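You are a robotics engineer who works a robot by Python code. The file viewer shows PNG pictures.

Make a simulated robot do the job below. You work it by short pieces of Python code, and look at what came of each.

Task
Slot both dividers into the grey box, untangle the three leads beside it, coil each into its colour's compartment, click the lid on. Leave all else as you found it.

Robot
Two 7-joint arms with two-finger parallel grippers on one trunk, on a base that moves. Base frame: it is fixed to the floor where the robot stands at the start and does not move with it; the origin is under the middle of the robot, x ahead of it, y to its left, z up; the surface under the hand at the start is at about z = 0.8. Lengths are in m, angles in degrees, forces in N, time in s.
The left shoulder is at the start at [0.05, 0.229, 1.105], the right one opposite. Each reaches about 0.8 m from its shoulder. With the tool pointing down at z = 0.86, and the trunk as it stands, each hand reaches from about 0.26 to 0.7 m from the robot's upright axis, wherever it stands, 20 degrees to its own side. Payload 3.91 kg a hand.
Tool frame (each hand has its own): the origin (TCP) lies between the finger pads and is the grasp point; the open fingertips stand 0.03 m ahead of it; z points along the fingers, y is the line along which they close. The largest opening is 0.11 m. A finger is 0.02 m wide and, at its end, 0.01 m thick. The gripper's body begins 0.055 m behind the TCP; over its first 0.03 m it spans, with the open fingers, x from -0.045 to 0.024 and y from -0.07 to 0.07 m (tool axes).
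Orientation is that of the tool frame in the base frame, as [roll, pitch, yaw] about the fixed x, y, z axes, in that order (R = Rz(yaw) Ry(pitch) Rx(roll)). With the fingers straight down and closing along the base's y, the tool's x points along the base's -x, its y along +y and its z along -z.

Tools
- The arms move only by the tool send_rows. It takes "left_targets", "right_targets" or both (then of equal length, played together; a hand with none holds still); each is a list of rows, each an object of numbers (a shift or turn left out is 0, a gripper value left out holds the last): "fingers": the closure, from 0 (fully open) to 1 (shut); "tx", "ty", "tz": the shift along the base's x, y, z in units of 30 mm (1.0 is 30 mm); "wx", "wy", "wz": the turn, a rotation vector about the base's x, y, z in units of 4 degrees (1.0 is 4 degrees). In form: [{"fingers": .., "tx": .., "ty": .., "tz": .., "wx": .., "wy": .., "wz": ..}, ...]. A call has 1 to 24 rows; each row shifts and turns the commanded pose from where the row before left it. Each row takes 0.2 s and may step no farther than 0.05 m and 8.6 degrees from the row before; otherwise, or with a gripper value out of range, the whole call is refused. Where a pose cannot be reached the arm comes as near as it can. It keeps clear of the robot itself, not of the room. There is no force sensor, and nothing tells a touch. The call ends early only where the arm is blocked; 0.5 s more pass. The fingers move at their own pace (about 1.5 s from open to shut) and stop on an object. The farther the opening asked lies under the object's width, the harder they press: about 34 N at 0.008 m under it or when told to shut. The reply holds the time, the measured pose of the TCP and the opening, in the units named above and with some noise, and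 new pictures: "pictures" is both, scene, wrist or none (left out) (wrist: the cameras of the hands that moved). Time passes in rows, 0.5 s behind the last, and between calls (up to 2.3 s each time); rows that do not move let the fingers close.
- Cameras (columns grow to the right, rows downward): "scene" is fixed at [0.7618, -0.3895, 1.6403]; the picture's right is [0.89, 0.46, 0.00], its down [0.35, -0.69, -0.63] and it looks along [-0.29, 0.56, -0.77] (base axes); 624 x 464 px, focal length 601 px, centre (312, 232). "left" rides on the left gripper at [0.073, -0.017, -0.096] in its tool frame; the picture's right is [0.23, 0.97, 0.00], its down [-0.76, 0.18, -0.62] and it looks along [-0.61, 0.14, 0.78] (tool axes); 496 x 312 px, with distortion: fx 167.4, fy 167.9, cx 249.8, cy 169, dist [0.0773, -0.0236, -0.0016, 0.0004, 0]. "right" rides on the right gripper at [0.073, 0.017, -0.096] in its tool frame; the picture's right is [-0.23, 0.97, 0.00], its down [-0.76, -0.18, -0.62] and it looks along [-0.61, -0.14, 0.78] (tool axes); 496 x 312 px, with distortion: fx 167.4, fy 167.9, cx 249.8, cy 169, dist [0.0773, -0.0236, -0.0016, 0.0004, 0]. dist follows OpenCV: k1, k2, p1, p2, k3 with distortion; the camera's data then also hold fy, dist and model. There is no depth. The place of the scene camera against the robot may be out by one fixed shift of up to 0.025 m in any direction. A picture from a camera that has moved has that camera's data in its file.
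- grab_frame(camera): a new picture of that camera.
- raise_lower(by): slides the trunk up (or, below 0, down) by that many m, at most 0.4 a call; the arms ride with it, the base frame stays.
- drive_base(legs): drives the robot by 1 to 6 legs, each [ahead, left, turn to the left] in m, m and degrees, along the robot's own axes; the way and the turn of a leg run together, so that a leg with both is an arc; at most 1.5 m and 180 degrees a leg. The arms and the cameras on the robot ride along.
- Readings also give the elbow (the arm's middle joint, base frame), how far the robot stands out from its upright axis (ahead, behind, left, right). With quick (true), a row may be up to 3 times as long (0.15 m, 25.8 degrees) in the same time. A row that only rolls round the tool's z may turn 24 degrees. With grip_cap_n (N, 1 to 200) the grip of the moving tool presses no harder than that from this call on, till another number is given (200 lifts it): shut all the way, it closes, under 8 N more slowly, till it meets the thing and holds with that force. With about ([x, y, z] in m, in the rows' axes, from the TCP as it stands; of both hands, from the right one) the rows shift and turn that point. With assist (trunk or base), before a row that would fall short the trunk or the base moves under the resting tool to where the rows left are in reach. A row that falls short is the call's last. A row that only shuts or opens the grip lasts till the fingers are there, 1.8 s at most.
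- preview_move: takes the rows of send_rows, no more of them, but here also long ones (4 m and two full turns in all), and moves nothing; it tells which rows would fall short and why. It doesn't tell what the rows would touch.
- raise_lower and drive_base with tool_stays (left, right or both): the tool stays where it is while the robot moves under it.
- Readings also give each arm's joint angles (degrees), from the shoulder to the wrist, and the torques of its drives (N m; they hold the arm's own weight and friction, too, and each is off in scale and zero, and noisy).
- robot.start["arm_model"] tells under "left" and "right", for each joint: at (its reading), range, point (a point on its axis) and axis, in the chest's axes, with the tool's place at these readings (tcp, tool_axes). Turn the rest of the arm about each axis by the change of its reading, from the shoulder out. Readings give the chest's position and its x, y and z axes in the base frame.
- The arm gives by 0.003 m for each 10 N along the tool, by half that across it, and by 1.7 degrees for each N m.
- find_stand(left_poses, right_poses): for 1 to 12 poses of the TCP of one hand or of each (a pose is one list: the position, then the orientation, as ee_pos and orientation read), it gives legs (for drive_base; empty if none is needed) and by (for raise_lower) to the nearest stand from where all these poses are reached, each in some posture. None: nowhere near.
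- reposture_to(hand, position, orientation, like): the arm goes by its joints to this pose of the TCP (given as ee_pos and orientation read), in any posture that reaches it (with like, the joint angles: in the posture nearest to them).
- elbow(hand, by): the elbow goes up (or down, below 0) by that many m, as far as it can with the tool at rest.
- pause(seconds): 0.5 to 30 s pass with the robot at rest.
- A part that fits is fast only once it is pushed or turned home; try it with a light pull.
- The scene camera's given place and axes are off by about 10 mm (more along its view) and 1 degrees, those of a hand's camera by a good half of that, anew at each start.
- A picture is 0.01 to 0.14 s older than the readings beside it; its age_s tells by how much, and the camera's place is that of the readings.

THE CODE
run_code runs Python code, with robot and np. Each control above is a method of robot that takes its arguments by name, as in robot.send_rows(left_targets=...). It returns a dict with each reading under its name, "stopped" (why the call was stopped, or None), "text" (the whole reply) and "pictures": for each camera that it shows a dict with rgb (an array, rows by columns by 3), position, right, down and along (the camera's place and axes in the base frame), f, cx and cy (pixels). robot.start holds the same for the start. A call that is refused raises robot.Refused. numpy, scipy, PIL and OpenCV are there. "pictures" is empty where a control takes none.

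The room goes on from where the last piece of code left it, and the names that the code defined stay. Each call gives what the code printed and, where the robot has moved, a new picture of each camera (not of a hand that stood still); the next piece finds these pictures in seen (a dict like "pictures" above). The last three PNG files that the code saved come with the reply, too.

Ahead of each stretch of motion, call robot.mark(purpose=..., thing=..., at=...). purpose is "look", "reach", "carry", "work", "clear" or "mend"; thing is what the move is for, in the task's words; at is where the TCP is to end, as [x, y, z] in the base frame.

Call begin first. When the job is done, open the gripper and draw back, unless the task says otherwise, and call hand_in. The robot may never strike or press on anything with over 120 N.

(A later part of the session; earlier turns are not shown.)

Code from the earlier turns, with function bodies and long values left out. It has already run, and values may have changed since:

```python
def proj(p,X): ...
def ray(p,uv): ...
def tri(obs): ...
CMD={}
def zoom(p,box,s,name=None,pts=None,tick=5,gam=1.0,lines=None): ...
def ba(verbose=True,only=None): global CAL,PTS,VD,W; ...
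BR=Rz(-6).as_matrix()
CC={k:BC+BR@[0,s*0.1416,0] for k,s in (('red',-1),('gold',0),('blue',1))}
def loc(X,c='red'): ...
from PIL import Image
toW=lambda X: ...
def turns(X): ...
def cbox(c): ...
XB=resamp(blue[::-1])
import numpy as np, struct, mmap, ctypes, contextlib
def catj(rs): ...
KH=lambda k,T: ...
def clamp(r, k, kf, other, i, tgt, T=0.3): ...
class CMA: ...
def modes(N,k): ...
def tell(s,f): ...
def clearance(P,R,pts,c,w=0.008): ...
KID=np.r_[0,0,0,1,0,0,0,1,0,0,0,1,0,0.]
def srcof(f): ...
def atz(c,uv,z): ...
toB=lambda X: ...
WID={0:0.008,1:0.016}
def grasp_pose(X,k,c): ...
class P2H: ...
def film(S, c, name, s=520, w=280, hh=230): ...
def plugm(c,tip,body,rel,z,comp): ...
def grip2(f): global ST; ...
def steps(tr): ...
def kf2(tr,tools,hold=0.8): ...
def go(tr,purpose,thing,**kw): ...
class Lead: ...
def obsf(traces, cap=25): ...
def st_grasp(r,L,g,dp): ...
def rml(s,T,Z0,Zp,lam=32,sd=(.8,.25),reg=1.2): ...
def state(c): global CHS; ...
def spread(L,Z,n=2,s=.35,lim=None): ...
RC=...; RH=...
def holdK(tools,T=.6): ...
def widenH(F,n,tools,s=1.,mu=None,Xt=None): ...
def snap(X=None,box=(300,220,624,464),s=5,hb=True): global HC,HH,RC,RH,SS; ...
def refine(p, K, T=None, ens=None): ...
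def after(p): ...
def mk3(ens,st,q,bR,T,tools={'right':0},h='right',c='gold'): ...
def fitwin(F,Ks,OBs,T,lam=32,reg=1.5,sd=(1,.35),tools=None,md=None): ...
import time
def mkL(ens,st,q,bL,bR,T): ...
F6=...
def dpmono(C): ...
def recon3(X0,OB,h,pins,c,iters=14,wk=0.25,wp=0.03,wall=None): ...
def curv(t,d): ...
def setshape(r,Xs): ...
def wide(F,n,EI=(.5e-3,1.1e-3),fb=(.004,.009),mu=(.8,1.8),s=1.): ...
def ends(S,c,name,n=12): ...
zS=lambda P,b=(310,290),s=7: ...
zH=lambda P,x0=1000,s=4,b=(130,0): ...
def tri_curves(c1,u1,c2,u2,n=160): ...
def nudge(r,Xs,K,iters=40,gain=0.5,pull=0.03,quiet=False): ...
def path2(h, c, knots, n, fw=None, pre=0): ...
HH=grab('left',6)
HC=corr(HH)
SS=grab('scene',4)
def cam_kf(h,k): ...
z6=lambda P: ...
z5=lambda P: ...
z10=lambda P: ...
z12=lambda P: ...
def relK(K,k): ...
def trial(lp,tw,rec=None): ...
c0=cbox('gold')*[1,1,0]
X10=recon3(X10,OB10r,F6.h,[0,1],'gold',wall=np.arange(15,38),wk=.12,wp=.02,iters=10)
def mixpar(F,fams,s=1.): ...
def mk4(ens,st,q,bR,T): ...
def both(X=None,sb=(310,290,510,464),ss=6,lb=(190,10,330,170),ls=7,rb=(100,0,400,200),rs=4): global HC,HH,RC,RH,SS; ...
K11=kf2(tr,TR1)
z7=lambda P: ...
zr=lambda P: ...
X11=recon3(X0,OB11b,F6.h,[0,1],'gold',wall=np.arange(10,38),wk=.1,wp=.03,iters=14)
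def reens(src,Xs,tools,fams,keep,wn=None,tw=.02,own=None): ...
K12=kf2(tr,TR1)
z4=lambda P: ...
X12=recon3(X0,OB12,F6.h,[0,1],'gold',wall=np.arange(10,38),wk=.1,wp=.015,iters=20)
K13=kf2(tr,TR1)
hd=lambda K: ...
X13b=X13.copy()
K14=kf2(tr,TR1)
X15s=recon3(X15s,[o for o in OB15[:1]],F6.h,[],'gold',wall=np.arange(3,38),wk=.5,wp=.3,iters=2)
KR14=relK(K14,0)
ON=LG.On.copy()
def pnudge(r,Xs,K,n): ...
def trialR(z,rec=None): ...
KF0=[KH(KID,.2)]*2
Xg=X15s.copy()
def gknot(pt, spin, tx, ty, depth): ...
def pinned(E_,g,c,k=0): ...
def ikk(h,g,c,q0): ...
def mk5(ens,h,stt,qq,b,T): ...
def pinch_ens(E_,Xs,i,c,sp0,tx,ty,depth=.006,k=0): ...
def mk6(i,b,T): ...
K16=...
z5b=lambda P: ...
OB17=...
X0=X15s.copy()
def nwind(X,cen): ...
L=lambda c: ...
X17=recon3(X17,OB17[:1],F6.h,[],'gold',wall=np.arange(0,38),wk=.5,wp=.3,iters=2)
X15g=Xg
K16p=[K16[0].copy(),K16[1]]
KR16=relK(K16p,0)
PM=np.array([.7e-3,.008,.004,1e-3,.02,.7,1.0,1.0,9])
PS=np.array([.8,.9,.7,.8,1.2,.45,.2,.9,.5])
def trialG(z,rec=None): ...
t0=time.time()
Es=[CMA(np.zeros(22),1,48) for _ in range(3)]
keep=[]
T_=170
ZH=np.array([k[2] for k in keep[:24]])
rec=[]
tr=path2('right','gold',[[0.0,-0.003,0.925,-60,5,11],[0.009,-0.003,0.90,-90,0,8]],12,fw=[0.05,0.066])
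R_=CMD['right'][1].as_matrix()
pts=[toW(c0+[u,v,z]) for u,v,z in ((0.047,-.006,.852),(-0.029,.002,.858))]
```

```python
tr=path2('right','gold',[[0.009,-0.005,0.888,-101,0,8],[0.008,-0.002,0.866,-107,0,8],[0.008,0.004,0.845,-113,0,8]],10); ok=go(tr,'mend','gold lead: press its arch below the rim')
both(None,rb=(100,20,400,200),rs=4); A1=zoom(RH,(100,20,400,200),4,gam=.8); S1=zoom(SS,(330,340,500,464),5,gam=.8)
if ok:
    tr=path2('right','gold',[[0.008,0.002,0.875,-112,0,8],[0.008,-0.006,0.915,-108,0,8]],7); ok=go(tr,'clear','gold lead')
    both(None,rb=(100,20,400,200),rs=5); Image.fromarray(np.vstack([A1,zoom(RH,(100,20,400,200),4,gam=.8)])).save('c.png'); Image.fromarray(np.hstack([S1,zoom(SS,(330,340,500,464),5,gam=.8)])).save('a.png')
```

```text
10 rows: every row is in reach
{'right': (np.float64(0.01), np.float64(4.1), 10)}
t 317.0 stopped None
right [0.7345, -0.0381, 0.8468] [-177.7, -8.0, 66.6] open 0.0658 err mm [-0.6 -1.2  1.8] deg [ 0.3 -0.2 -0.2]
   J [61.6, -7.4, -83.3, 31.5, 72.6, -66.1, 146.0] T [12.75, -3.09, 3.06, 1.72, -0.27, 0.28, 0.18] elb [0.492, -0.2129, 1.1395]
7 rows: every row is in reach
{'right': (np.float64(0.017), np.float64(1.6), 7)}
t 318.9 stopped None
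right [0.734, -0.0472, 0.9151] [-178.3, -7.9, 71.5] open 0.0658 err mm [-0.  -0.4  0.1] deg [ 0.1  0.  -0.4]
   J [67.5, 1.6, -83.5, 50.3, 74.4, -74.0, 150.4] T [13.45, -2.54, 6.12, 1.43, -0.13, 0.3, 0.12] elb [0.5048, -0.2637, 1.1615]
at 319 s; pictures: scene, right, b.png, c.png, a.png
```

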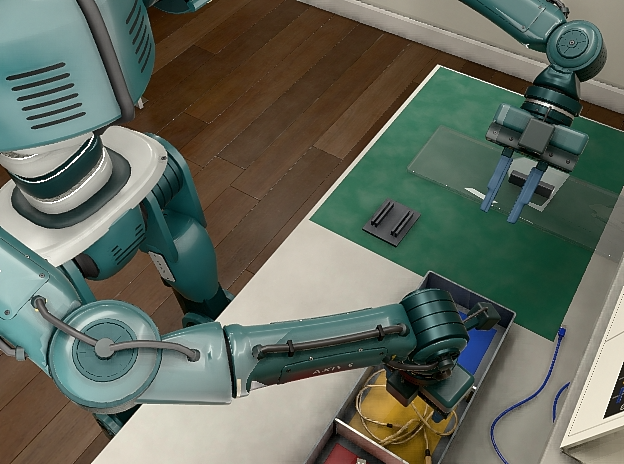

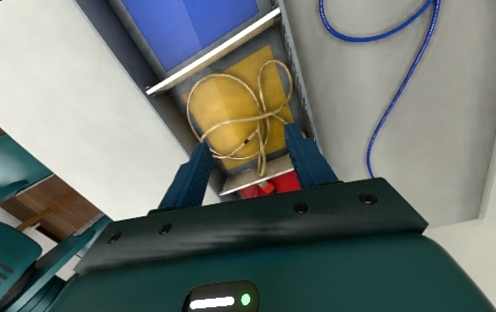

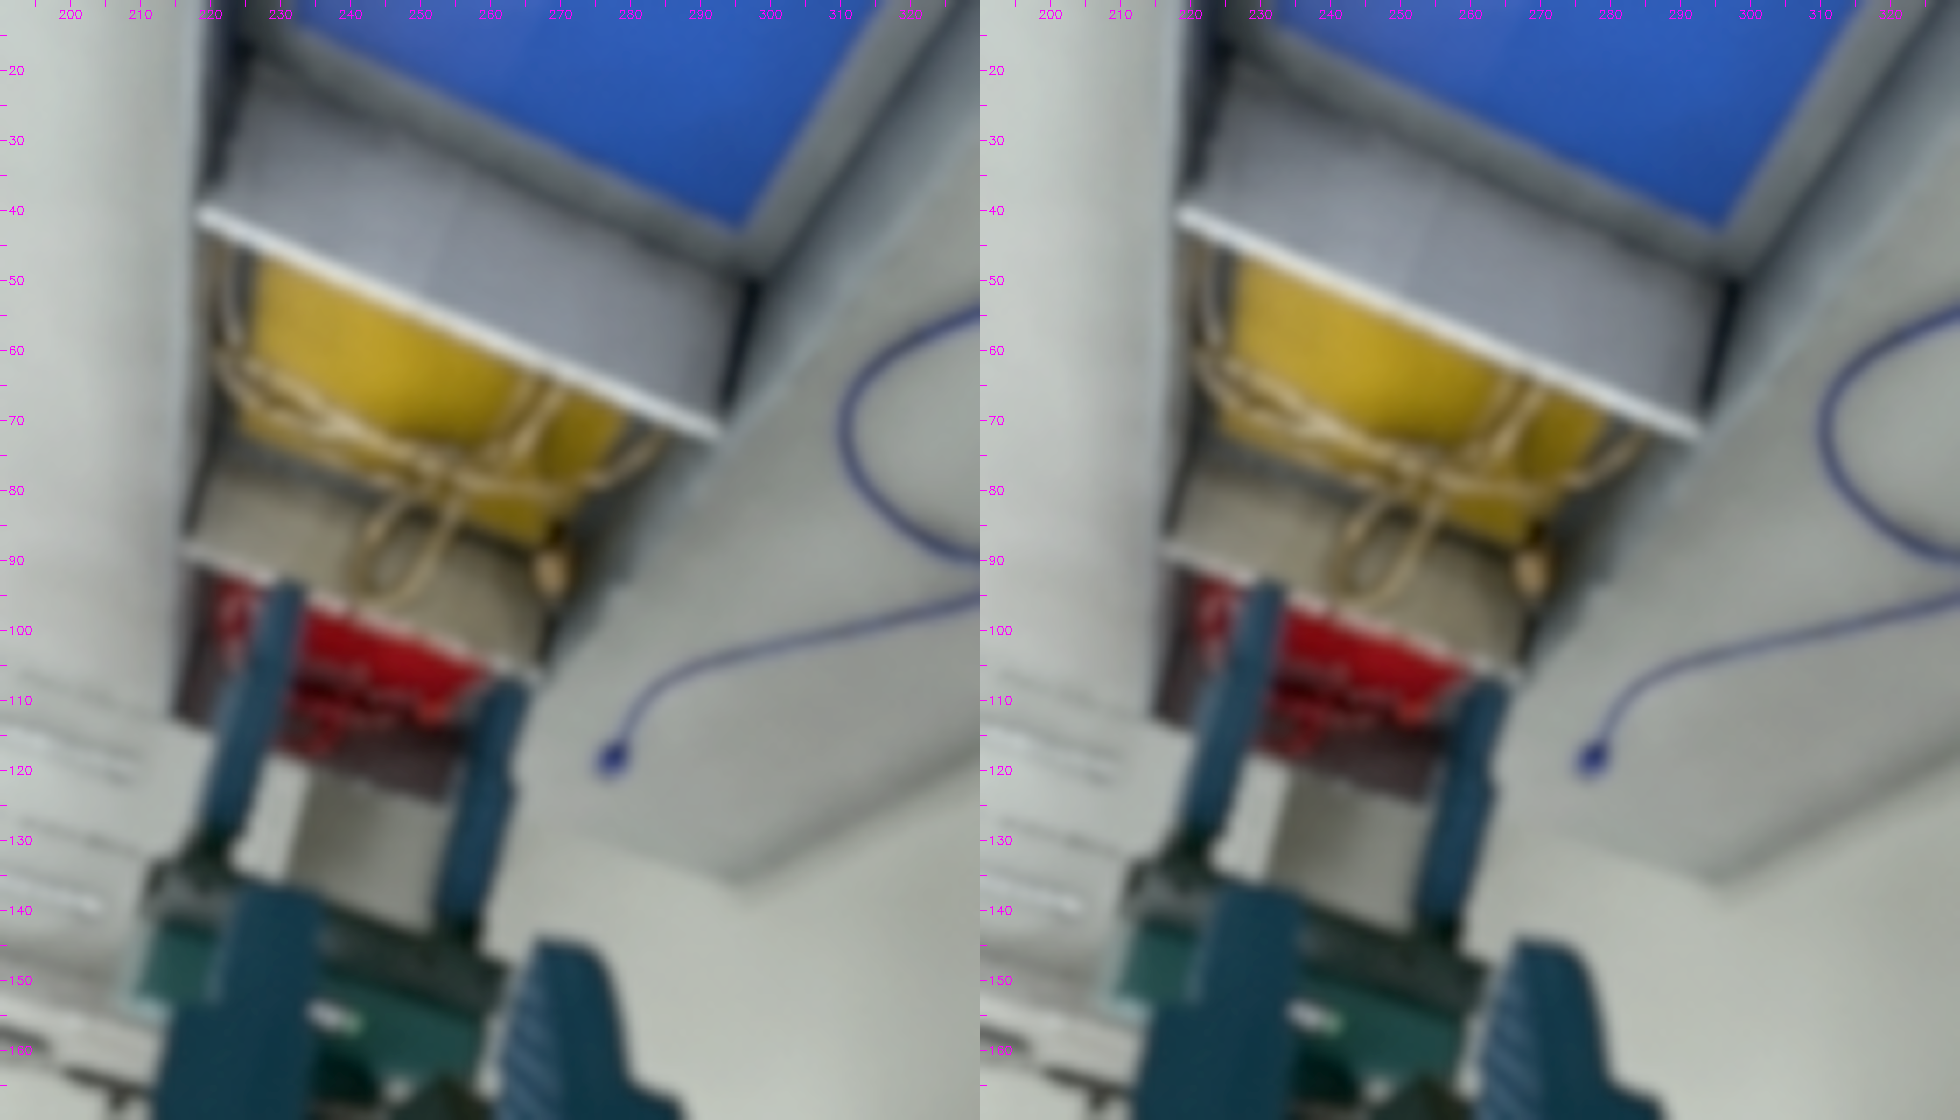

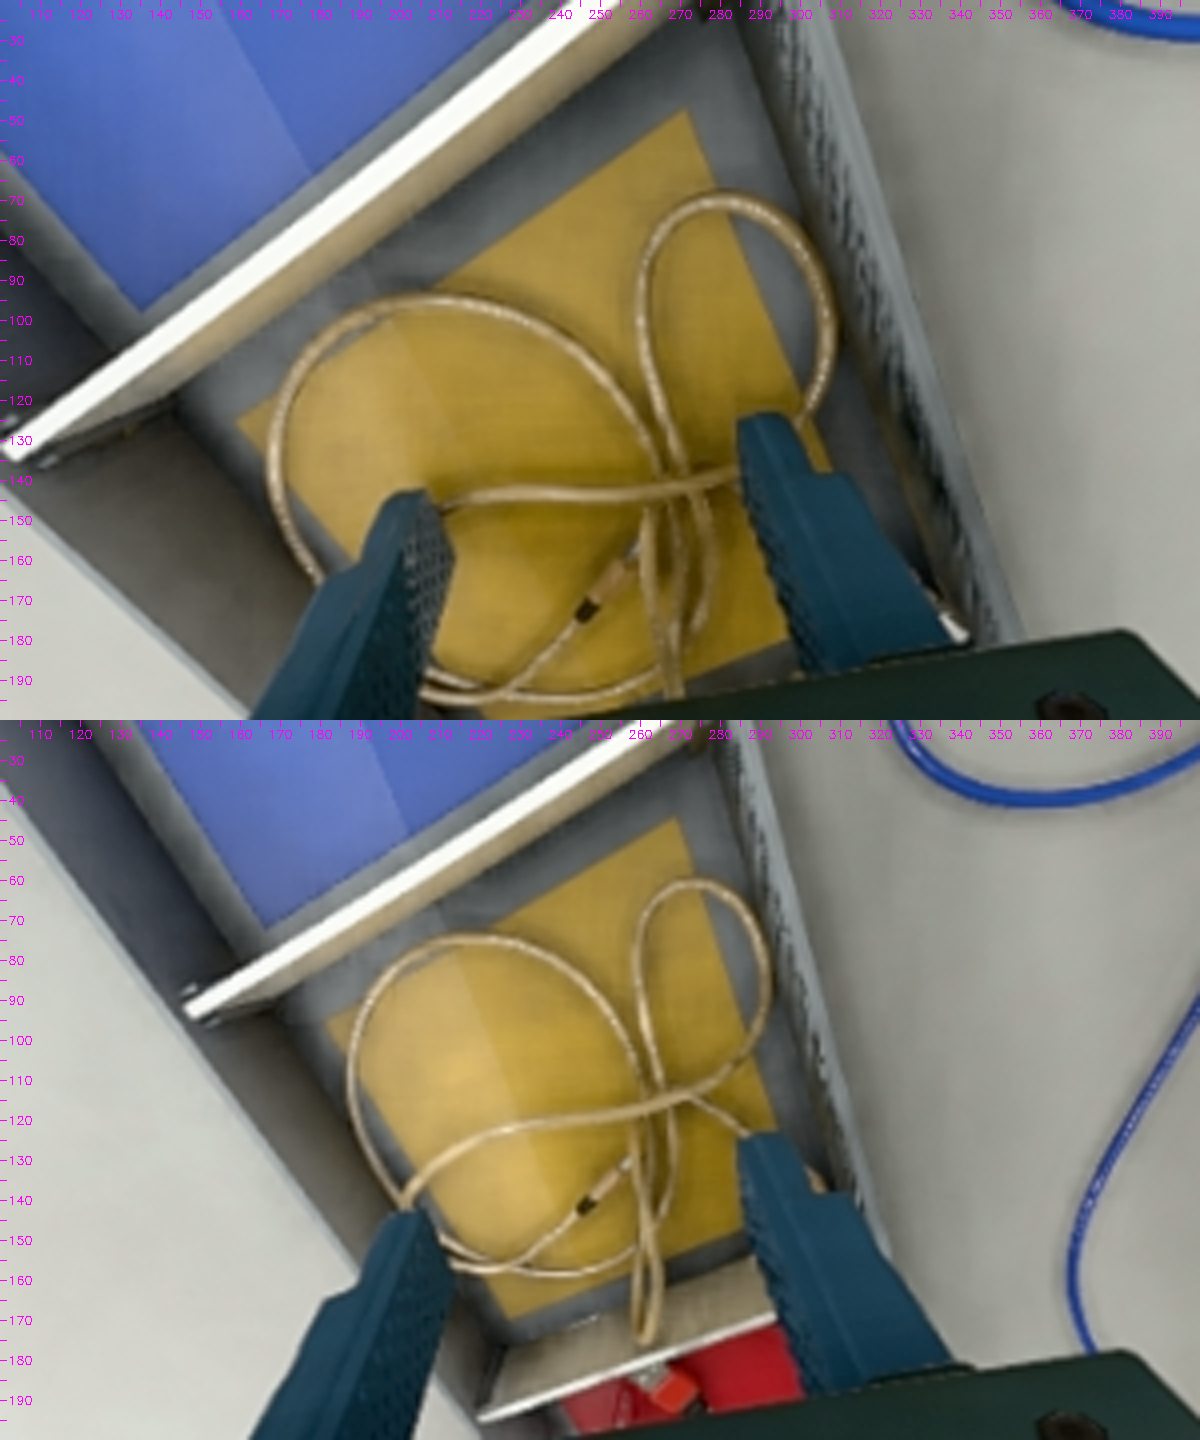

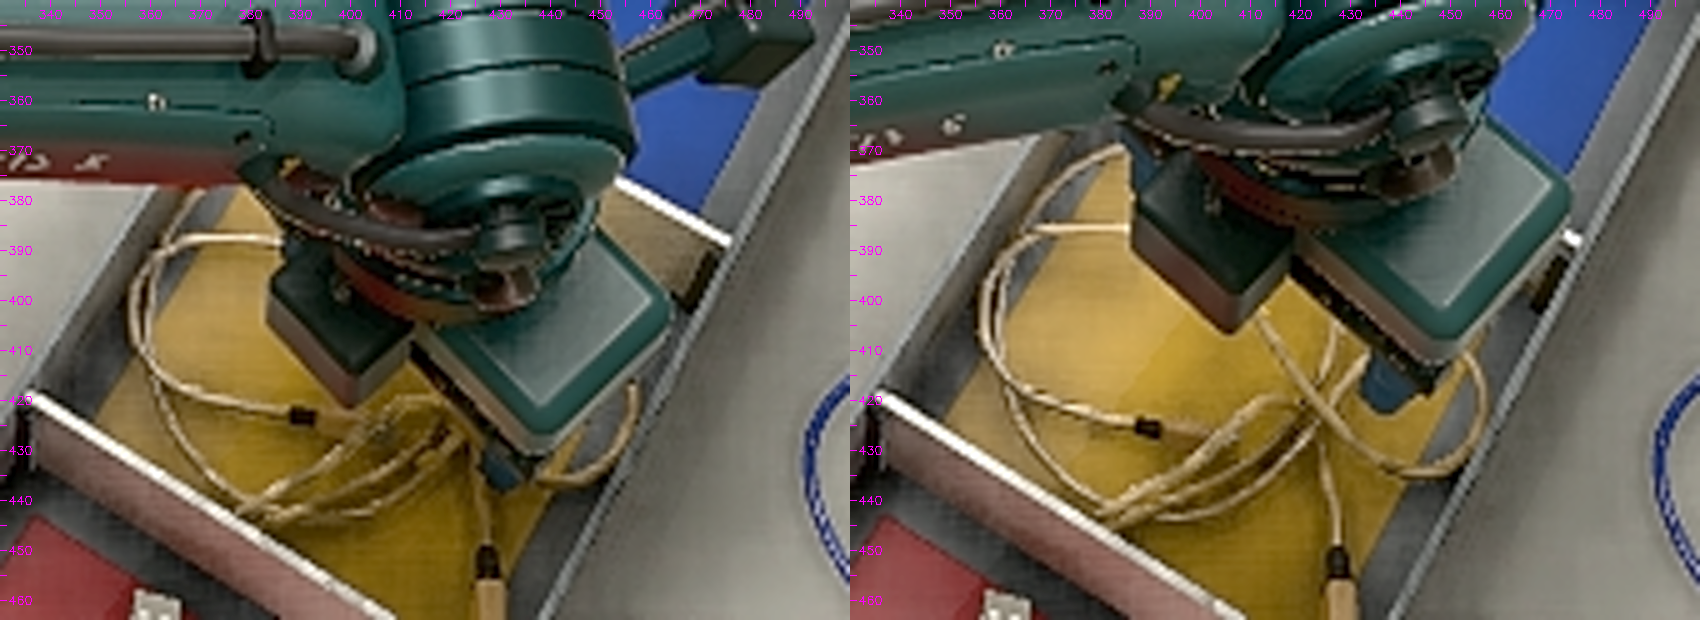

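```python
cb_=cbox('blue')*[1,1,0]
XBb=toB(np.c_[XB[:,:2],np.full(len(XB),.8)]); t=np.diff(XBb,axis=0); print(np.c_[XBb[:-1,:2]-cb_[:2],np.degrees(np.unwrap(np.arctan2(t[:,1],t[:,0])))].round(3).T)
Image.fromarray(zoom(HH,(260,0,496,140),7,gam=.8,lines=[proj(HC,toW(XBb))])).save('a.png'); Image.fromarray(zoom(SS,(480,310,624,464),6,gam=.8,lines=[proj(W['S'],toW(XBb))])).save('b.png')
Image.fromarray(zoom(RH,(290,0,496,200),5,gam=.8,lines=[proj(RC,toW(XBb))])).save('c.png')
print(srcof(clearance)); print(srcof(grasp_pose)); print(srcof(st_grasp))
```

```text
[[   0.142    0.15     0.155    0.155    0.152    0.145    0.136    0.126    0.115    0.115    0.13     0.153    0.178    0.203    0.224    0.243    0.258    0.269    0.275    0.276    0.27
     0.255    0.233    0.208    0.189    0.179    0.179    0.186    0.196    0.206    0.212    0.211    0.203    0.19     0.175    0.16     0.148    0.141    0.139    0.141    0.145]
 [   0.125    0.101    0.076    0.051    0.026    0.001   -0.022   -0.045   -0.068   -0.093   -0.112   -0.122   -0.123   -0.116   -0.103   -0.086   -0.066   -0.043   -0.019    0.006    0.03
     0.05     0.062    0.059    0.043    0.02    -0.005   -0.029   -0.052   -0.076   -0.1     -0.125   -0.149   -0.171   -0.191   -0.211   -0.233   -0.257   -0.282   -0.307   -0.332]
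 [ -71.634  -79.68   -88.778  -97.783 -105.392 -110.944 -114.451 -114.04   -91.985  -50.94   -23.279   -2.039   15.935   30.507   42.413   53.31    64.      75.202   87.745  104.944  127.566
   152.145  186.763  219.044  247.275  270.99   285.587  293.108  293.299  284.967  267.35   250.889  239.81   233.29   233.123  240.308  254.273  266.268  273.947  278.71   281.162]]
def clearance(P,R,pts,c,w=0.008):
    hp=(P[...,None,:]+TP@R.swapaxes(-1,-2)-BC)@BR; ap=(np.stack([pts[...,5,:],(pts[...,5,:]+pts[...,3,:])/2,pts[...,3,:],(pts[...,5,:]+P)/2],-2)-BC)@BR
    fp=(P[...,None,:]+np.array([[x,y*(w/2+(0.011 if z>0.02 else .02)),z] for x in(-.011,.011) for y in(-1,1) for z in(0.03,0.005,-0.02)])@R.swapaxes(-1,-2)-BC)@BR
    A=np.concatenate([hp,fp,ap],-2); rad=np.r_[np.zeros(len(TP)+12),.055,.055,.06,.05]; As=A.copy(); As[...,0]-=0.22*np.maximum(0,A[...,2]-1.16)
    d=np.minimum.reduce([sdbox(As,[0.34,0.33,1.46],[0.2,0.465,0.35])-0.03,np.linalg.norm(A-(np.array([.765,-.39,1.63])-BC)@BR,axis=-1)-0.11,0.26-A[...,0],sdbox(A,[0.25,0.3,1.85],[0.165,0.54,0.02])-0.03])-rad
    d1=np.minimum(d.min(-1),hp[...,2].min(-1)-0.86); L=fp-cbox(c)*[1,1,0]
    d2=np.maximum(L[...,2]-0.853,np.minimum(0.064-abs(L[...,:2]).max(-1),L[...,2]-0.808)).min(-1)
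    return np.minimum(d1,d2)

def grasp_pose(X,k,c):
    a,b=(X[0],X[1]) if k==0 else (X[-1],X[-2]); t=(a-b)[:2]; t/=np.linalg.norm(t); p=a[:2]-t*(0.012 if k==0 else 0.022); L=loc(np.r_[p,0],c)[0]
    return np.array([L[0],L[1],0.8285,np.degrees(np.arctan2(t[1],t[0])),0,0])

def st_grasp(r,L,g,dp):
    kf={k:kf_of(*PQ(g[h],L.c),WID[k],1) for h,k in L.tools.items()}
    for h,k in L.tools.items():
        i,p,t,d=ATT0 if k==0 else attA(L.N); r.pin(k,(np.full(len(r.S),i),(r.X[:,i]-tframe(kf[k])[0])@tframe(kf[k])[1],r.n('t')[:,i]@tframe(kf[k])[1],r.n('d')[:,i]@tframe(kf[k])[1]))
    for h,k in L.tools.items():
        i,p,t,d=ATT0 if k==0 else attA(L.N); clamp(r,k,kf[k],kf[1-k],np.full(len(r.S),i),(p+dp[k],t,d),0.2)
at 319 s; pictures: a.png, b.png, c.png
```

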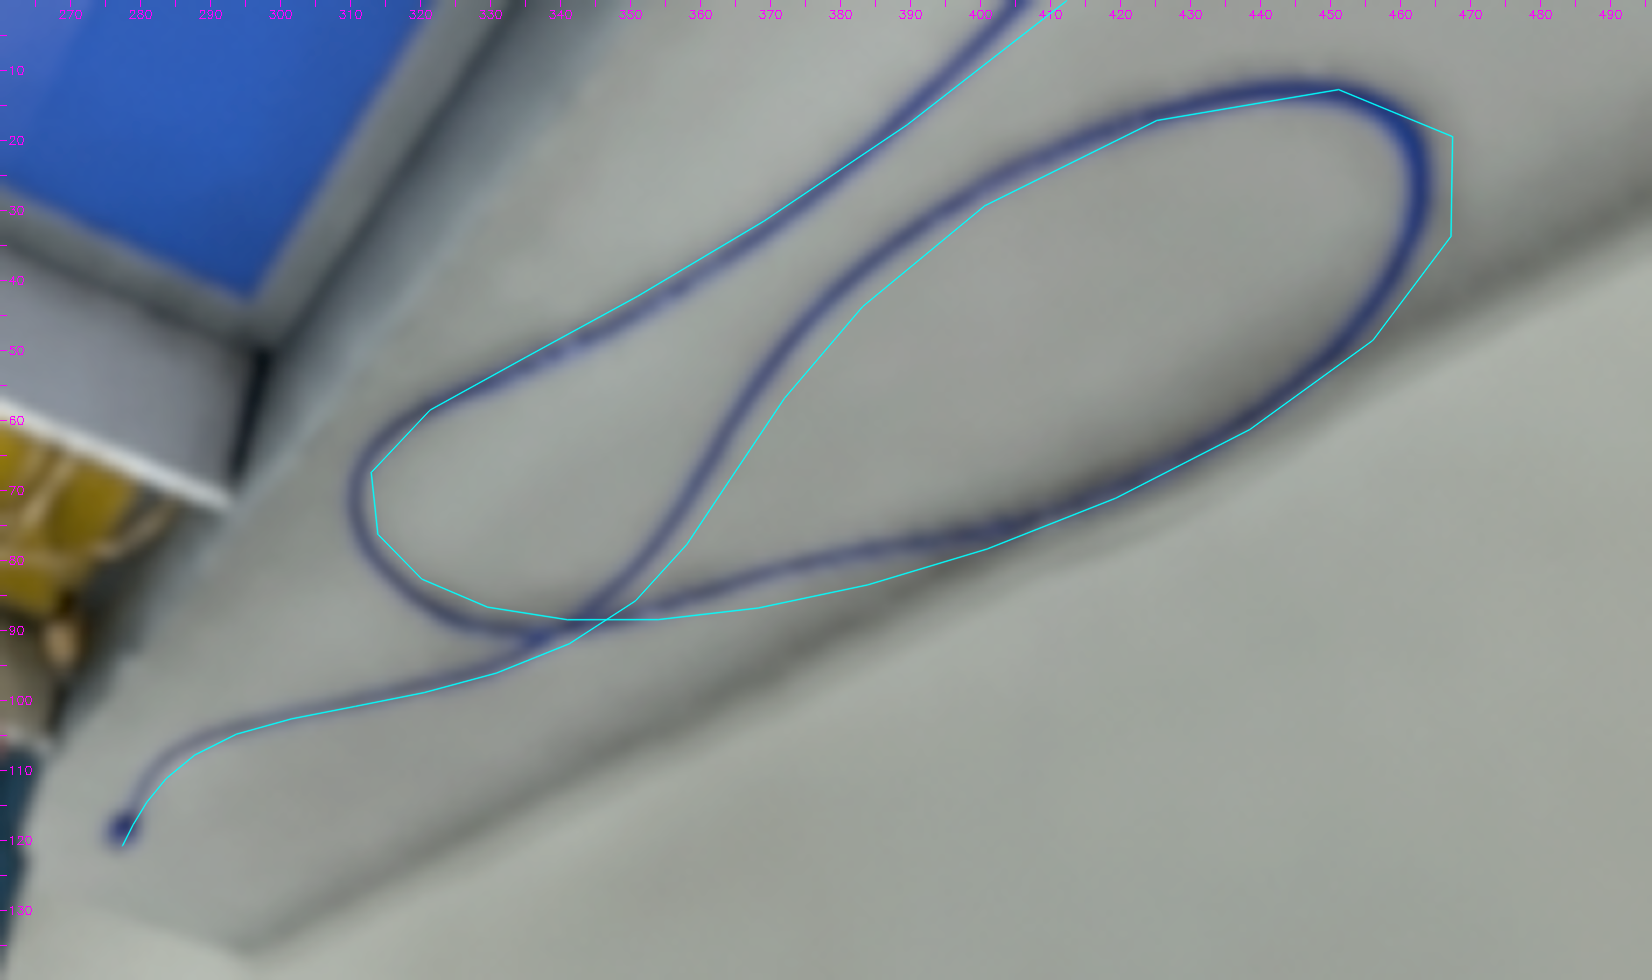

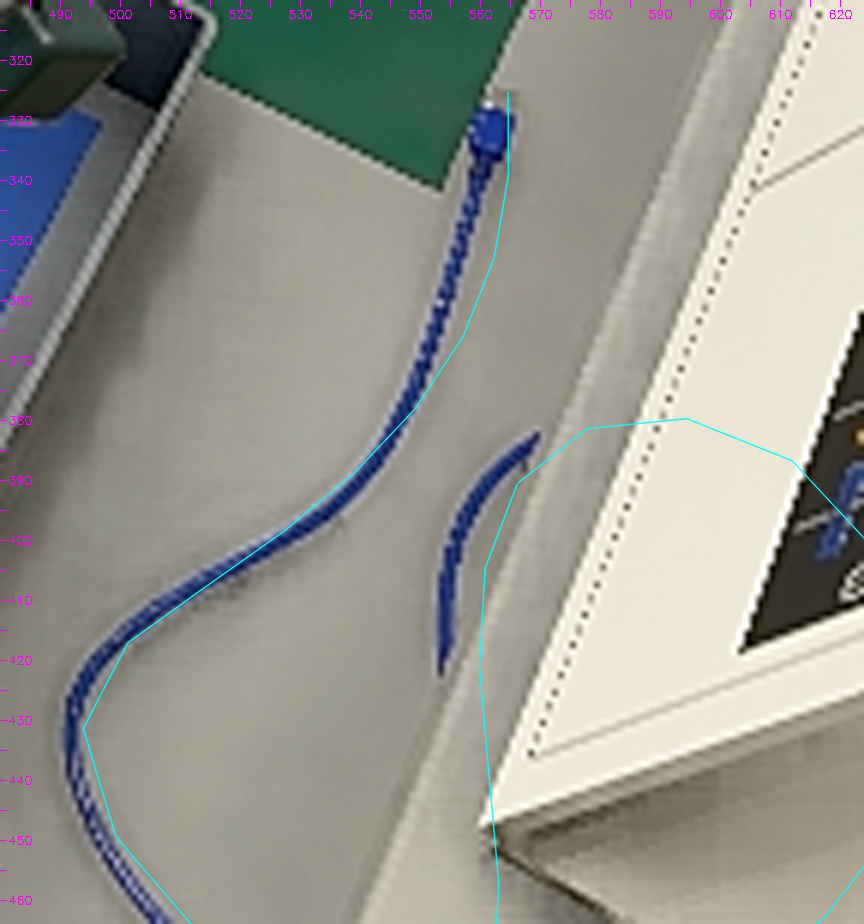

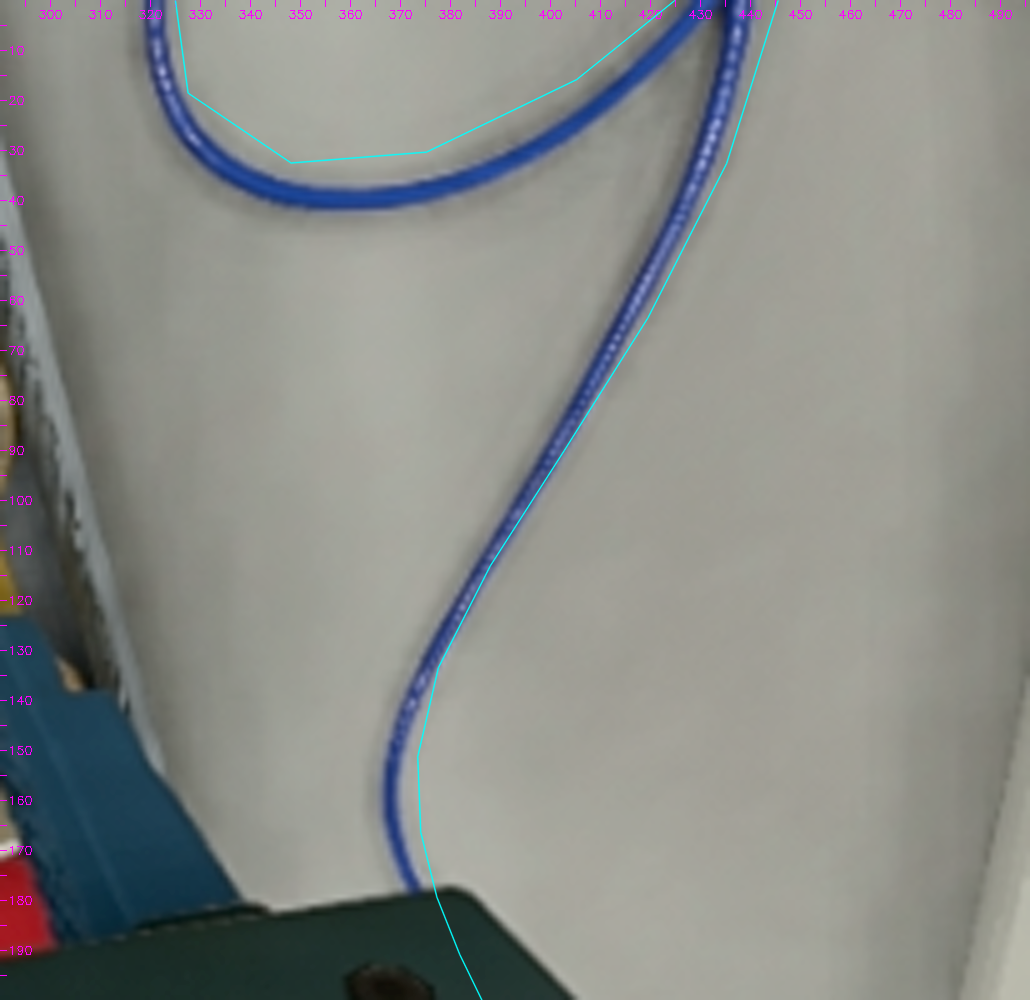

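```python
tr=path2('right','red',[[-0.008,-0.02,0.92,-96,3,4]],9,fw=[0.03]); ok=go(tr,'reach','red lead: its arch above the rim')
both(None,lb=(205,75,275,135),ls=14,rb=(130,20,370,200),rs=6)
```

```text
9 rows: every row is in reach
{'right': (np.float64(0.025), np.float64(2.1), 9)}
t 321.3 stopped None
right [0.7018, -0.2018, 0.9228] [177.1, -3.9, 83.7] open 0.0304 err mm [-0.1 -1.9  2.8] deg [-0.1  0.1 -0.4]
   J [66.9, 28.4, -84.8, 76.4, 71.9, -74.6, 139.1] T [13.19, -0.81, 7.64, 1.18, -0.15, 0.22, 0.01] elb [0.4619, -0.3982, 1.171]
at 321 s; pictures: scene, right, a.png, b.png, c.png
```

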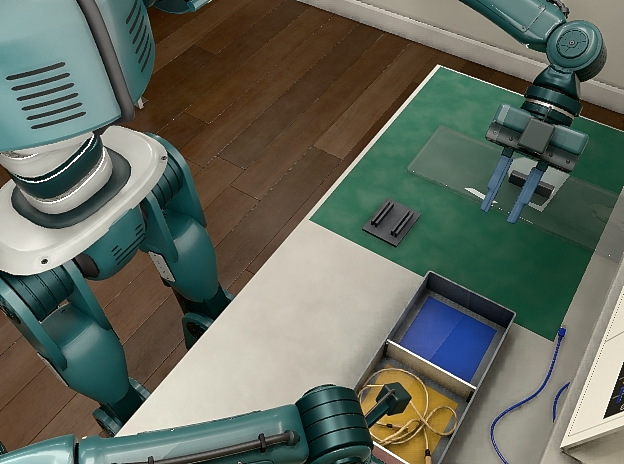

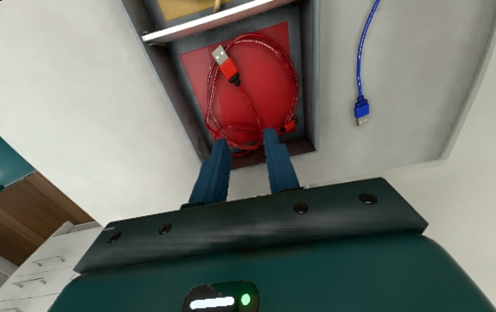

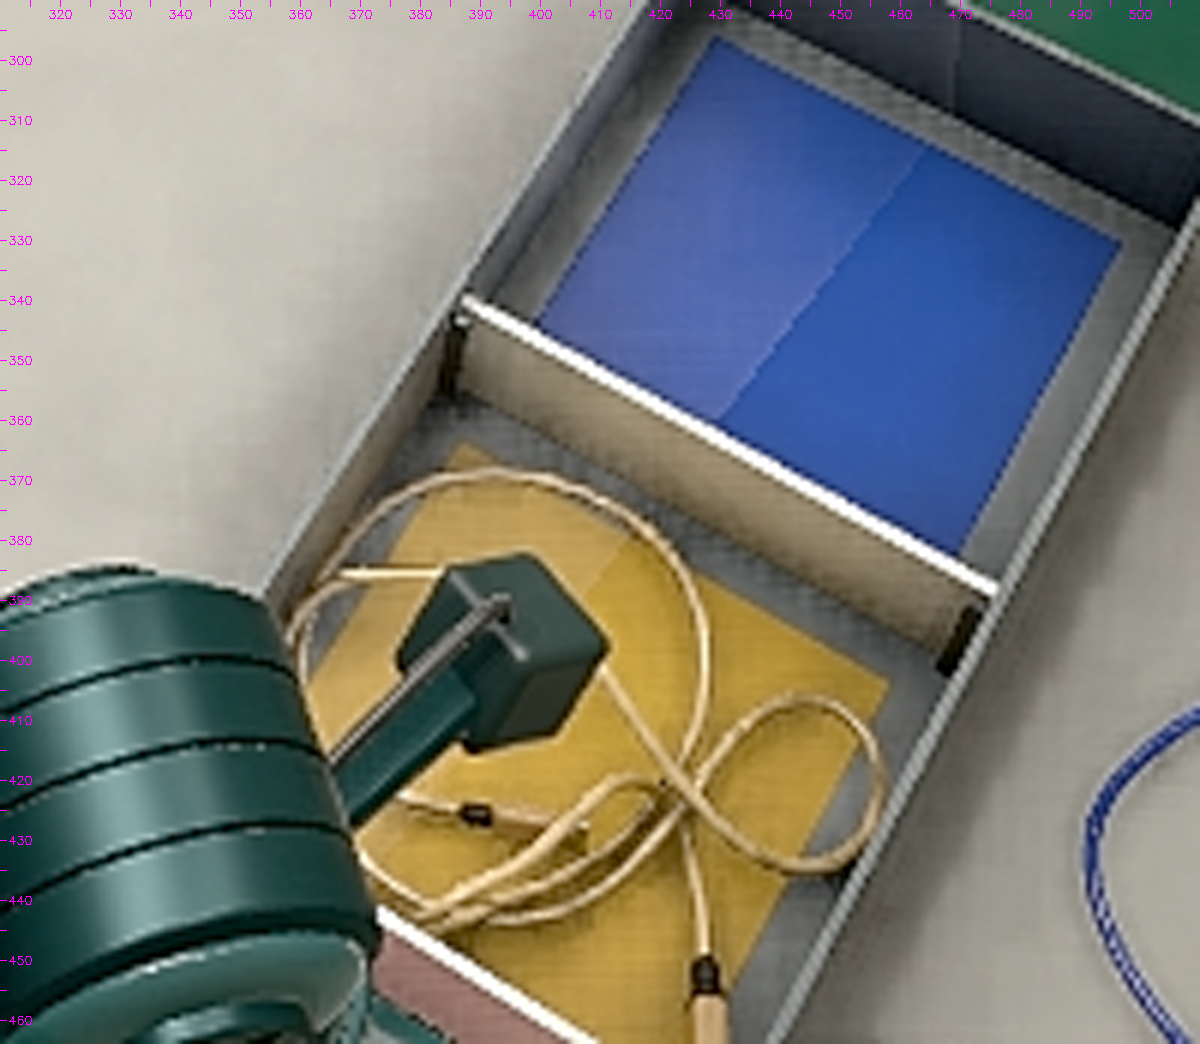

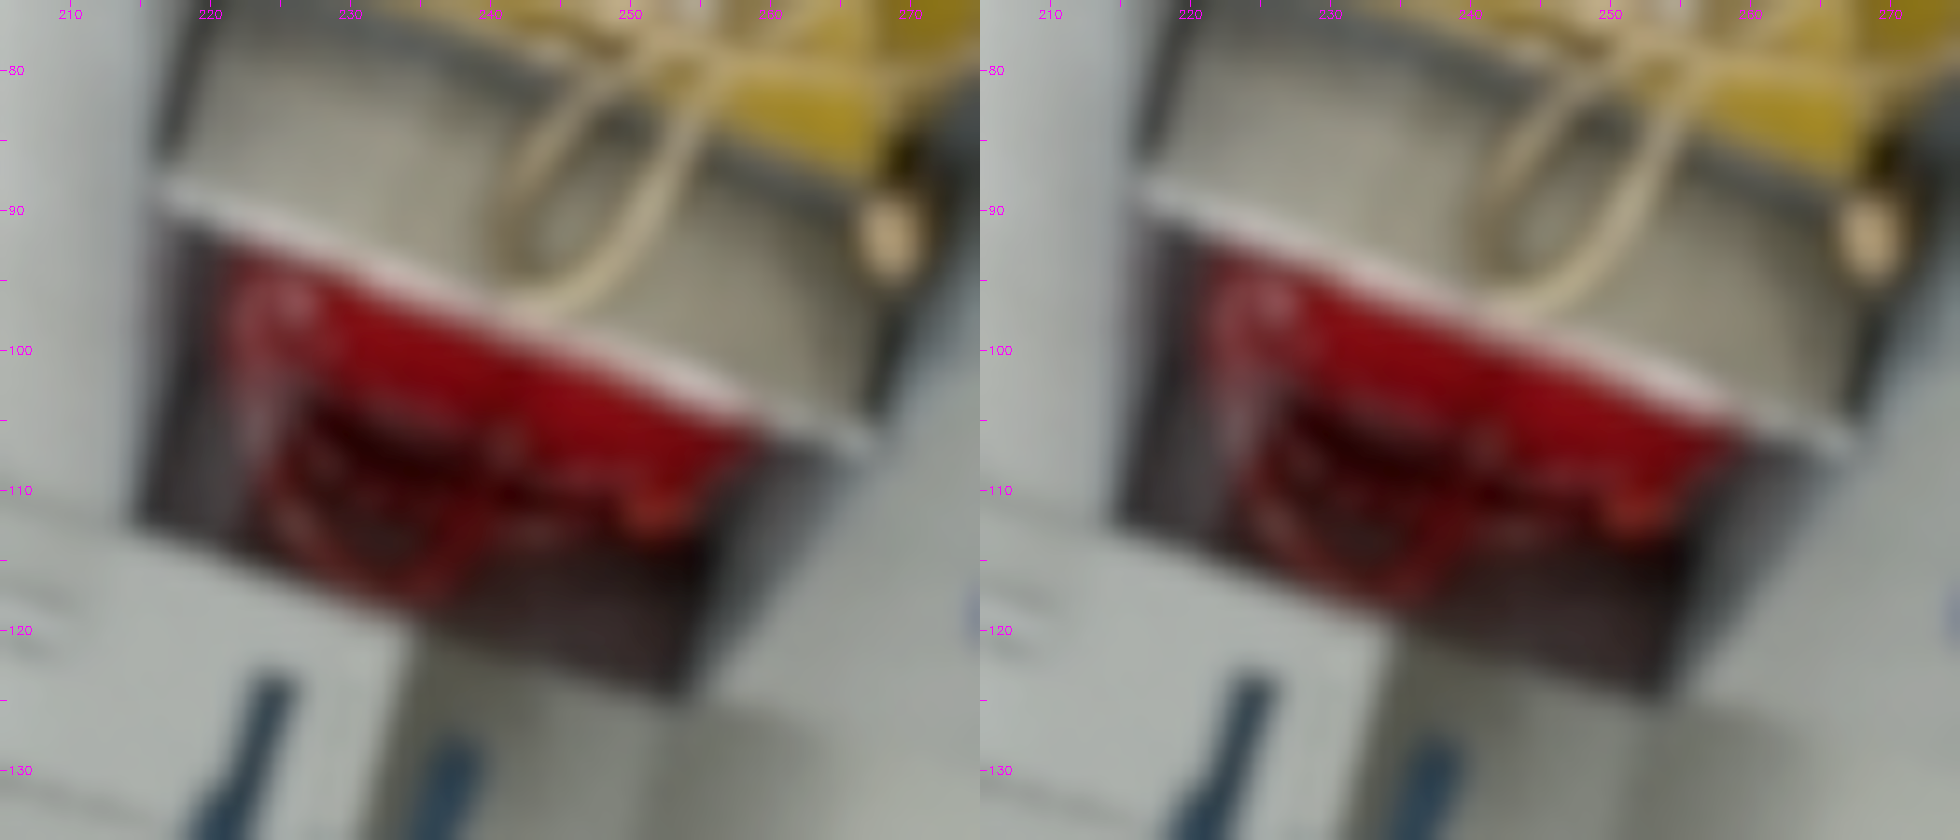

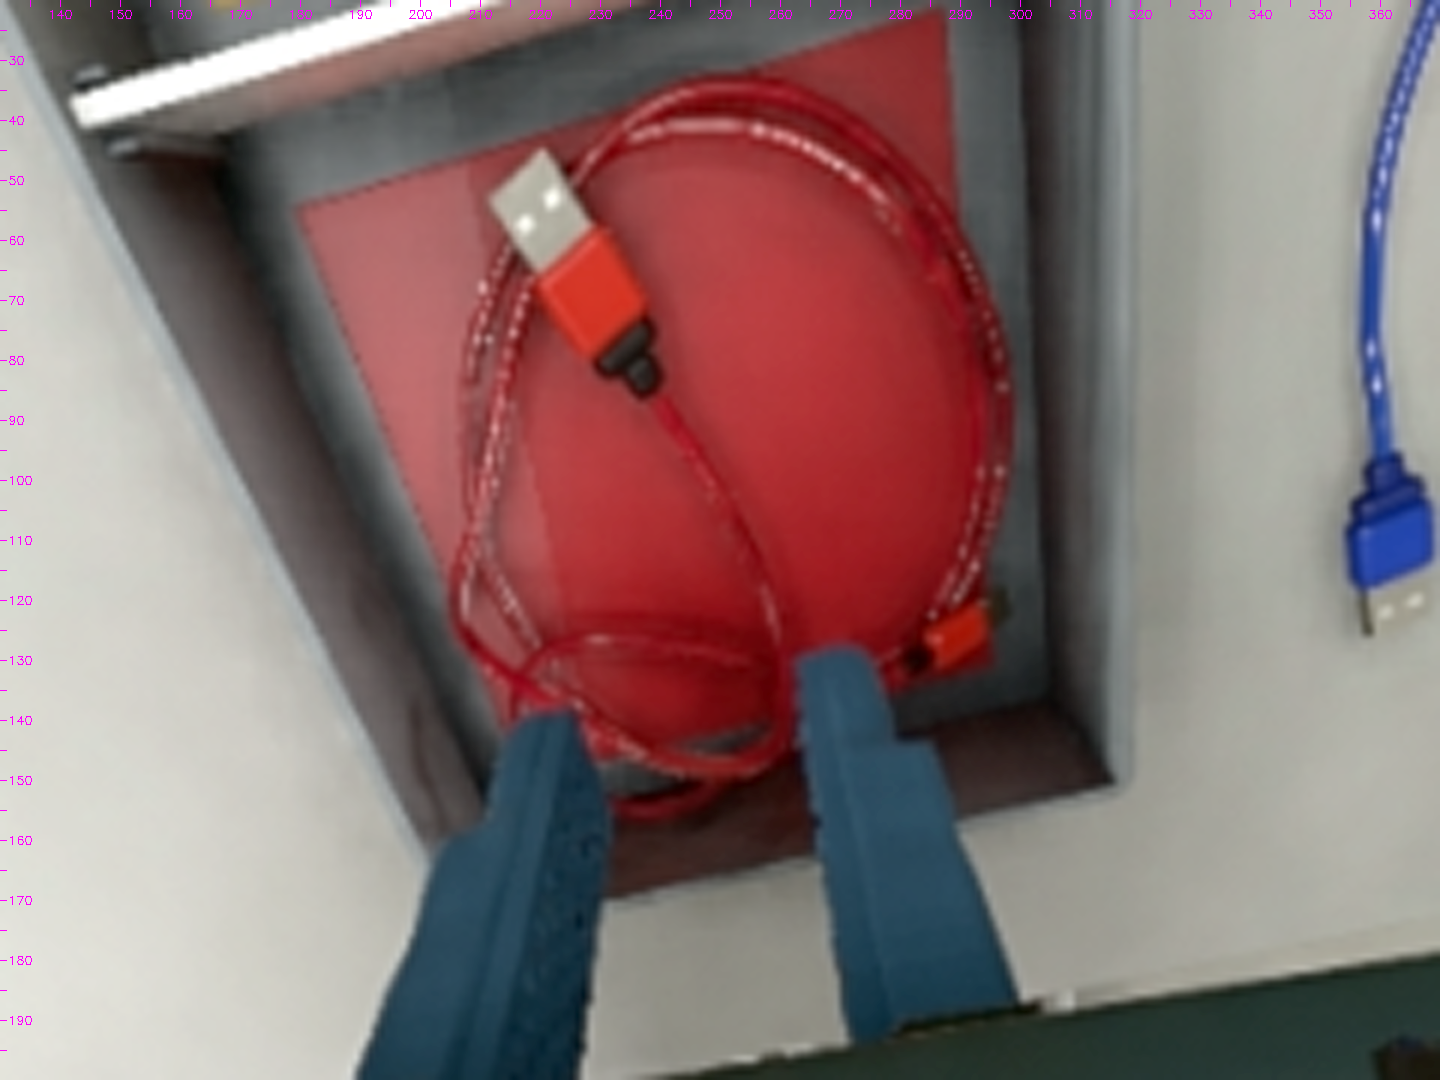

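```python
import time
both(None,sb=(310,230,624,464),ss=4,lb=(100,0,400,220),ls=2,rb=(100,0,420,220),rs=4)
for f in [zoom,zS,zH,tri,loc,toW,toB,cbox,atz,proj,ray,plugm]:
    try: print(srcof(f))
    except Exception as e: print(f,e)
print(CC,BR)
```

```text
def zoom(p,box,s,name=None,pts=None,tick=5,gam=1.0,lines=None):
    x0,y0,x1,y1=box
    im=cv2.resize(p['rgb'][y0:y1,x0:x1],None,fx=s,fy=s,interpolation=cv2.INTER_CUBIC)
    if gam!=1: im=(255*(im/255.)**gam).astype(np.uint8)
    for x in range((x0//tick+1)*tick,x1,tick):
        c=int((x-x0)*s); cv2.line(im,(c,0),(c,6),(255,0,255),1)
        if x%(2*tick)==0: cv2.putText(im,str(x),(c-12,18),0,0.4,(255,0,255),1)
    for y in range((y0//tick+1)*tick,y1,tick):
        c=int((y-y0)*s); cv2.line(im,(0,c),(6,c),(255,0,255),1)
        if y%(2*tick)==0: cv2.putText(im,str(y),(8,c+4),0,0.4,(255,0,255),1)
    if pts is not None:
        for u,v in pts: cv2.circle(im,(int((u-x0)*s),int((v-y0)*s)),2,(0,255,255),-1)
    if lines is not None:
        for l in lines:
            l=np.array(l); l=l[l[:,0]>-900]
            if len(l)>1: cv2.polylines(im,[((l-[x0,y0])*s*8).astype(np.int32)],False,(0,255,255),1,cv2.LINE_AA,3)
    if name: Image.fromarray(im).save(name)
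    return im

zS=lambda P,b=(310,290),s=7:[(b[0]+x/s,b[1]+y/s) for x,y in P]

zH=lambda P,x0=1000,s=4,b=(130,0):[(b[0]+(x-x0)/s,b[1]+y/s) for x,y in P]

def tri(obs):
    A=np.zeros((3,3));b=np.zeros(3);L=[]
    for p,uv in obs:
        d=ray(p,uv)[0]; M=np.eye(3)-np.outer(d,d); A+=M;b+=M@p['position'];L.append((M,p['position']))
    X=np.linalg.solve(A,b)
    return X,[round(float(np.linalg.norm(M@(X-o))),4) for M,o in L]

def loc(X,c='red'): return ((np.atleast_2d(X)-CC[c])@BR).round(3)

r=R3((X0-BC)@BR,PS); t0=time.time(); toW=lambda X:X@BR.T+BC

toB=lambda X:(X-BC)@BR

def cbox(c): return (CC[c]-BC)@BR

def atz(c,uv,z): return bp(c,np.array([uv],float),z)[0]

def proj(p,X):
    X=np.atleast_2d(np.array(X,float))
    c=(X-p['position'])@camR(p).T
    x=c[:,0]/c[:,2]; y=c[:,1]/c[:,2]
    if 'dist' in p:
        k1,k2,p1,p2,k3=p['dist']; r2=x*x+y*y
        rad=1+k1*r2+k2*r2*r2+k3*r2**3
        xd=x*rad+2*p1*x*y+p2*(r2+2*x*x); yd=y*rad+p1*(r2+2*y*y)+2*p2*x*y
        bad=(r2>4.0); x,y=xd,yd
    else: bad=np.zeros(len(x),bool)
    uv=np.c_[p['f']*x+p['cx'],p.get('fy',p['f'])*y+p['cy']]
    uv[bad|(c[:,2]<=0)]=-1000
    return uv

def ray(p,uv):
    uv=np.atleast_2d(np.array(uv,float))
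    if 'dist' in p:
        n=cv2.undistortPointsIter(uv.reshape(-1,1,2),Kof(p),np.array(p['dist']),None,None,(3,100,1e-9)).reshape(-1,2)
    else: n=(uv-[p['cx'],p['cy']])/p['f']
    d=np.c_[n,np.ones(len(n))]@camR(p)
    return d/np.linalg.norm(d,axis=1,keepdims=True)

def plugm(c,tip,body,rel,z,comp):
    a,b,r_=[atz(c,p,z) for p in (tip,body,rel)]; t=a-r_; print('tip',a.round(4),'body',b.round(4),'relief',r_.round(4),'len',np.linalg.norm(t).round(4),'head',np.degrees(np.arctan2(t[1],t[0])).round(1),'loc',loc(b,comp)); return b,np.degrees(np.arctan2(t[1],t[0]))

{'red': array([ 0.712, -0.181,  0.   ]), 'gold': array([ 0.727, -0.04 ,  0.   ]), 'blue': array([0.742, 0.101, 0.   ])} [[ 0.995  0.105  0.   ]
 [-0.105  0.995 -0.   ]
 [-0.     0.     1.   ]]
at 321 s; pictures: a.png, b.png, c.png
```

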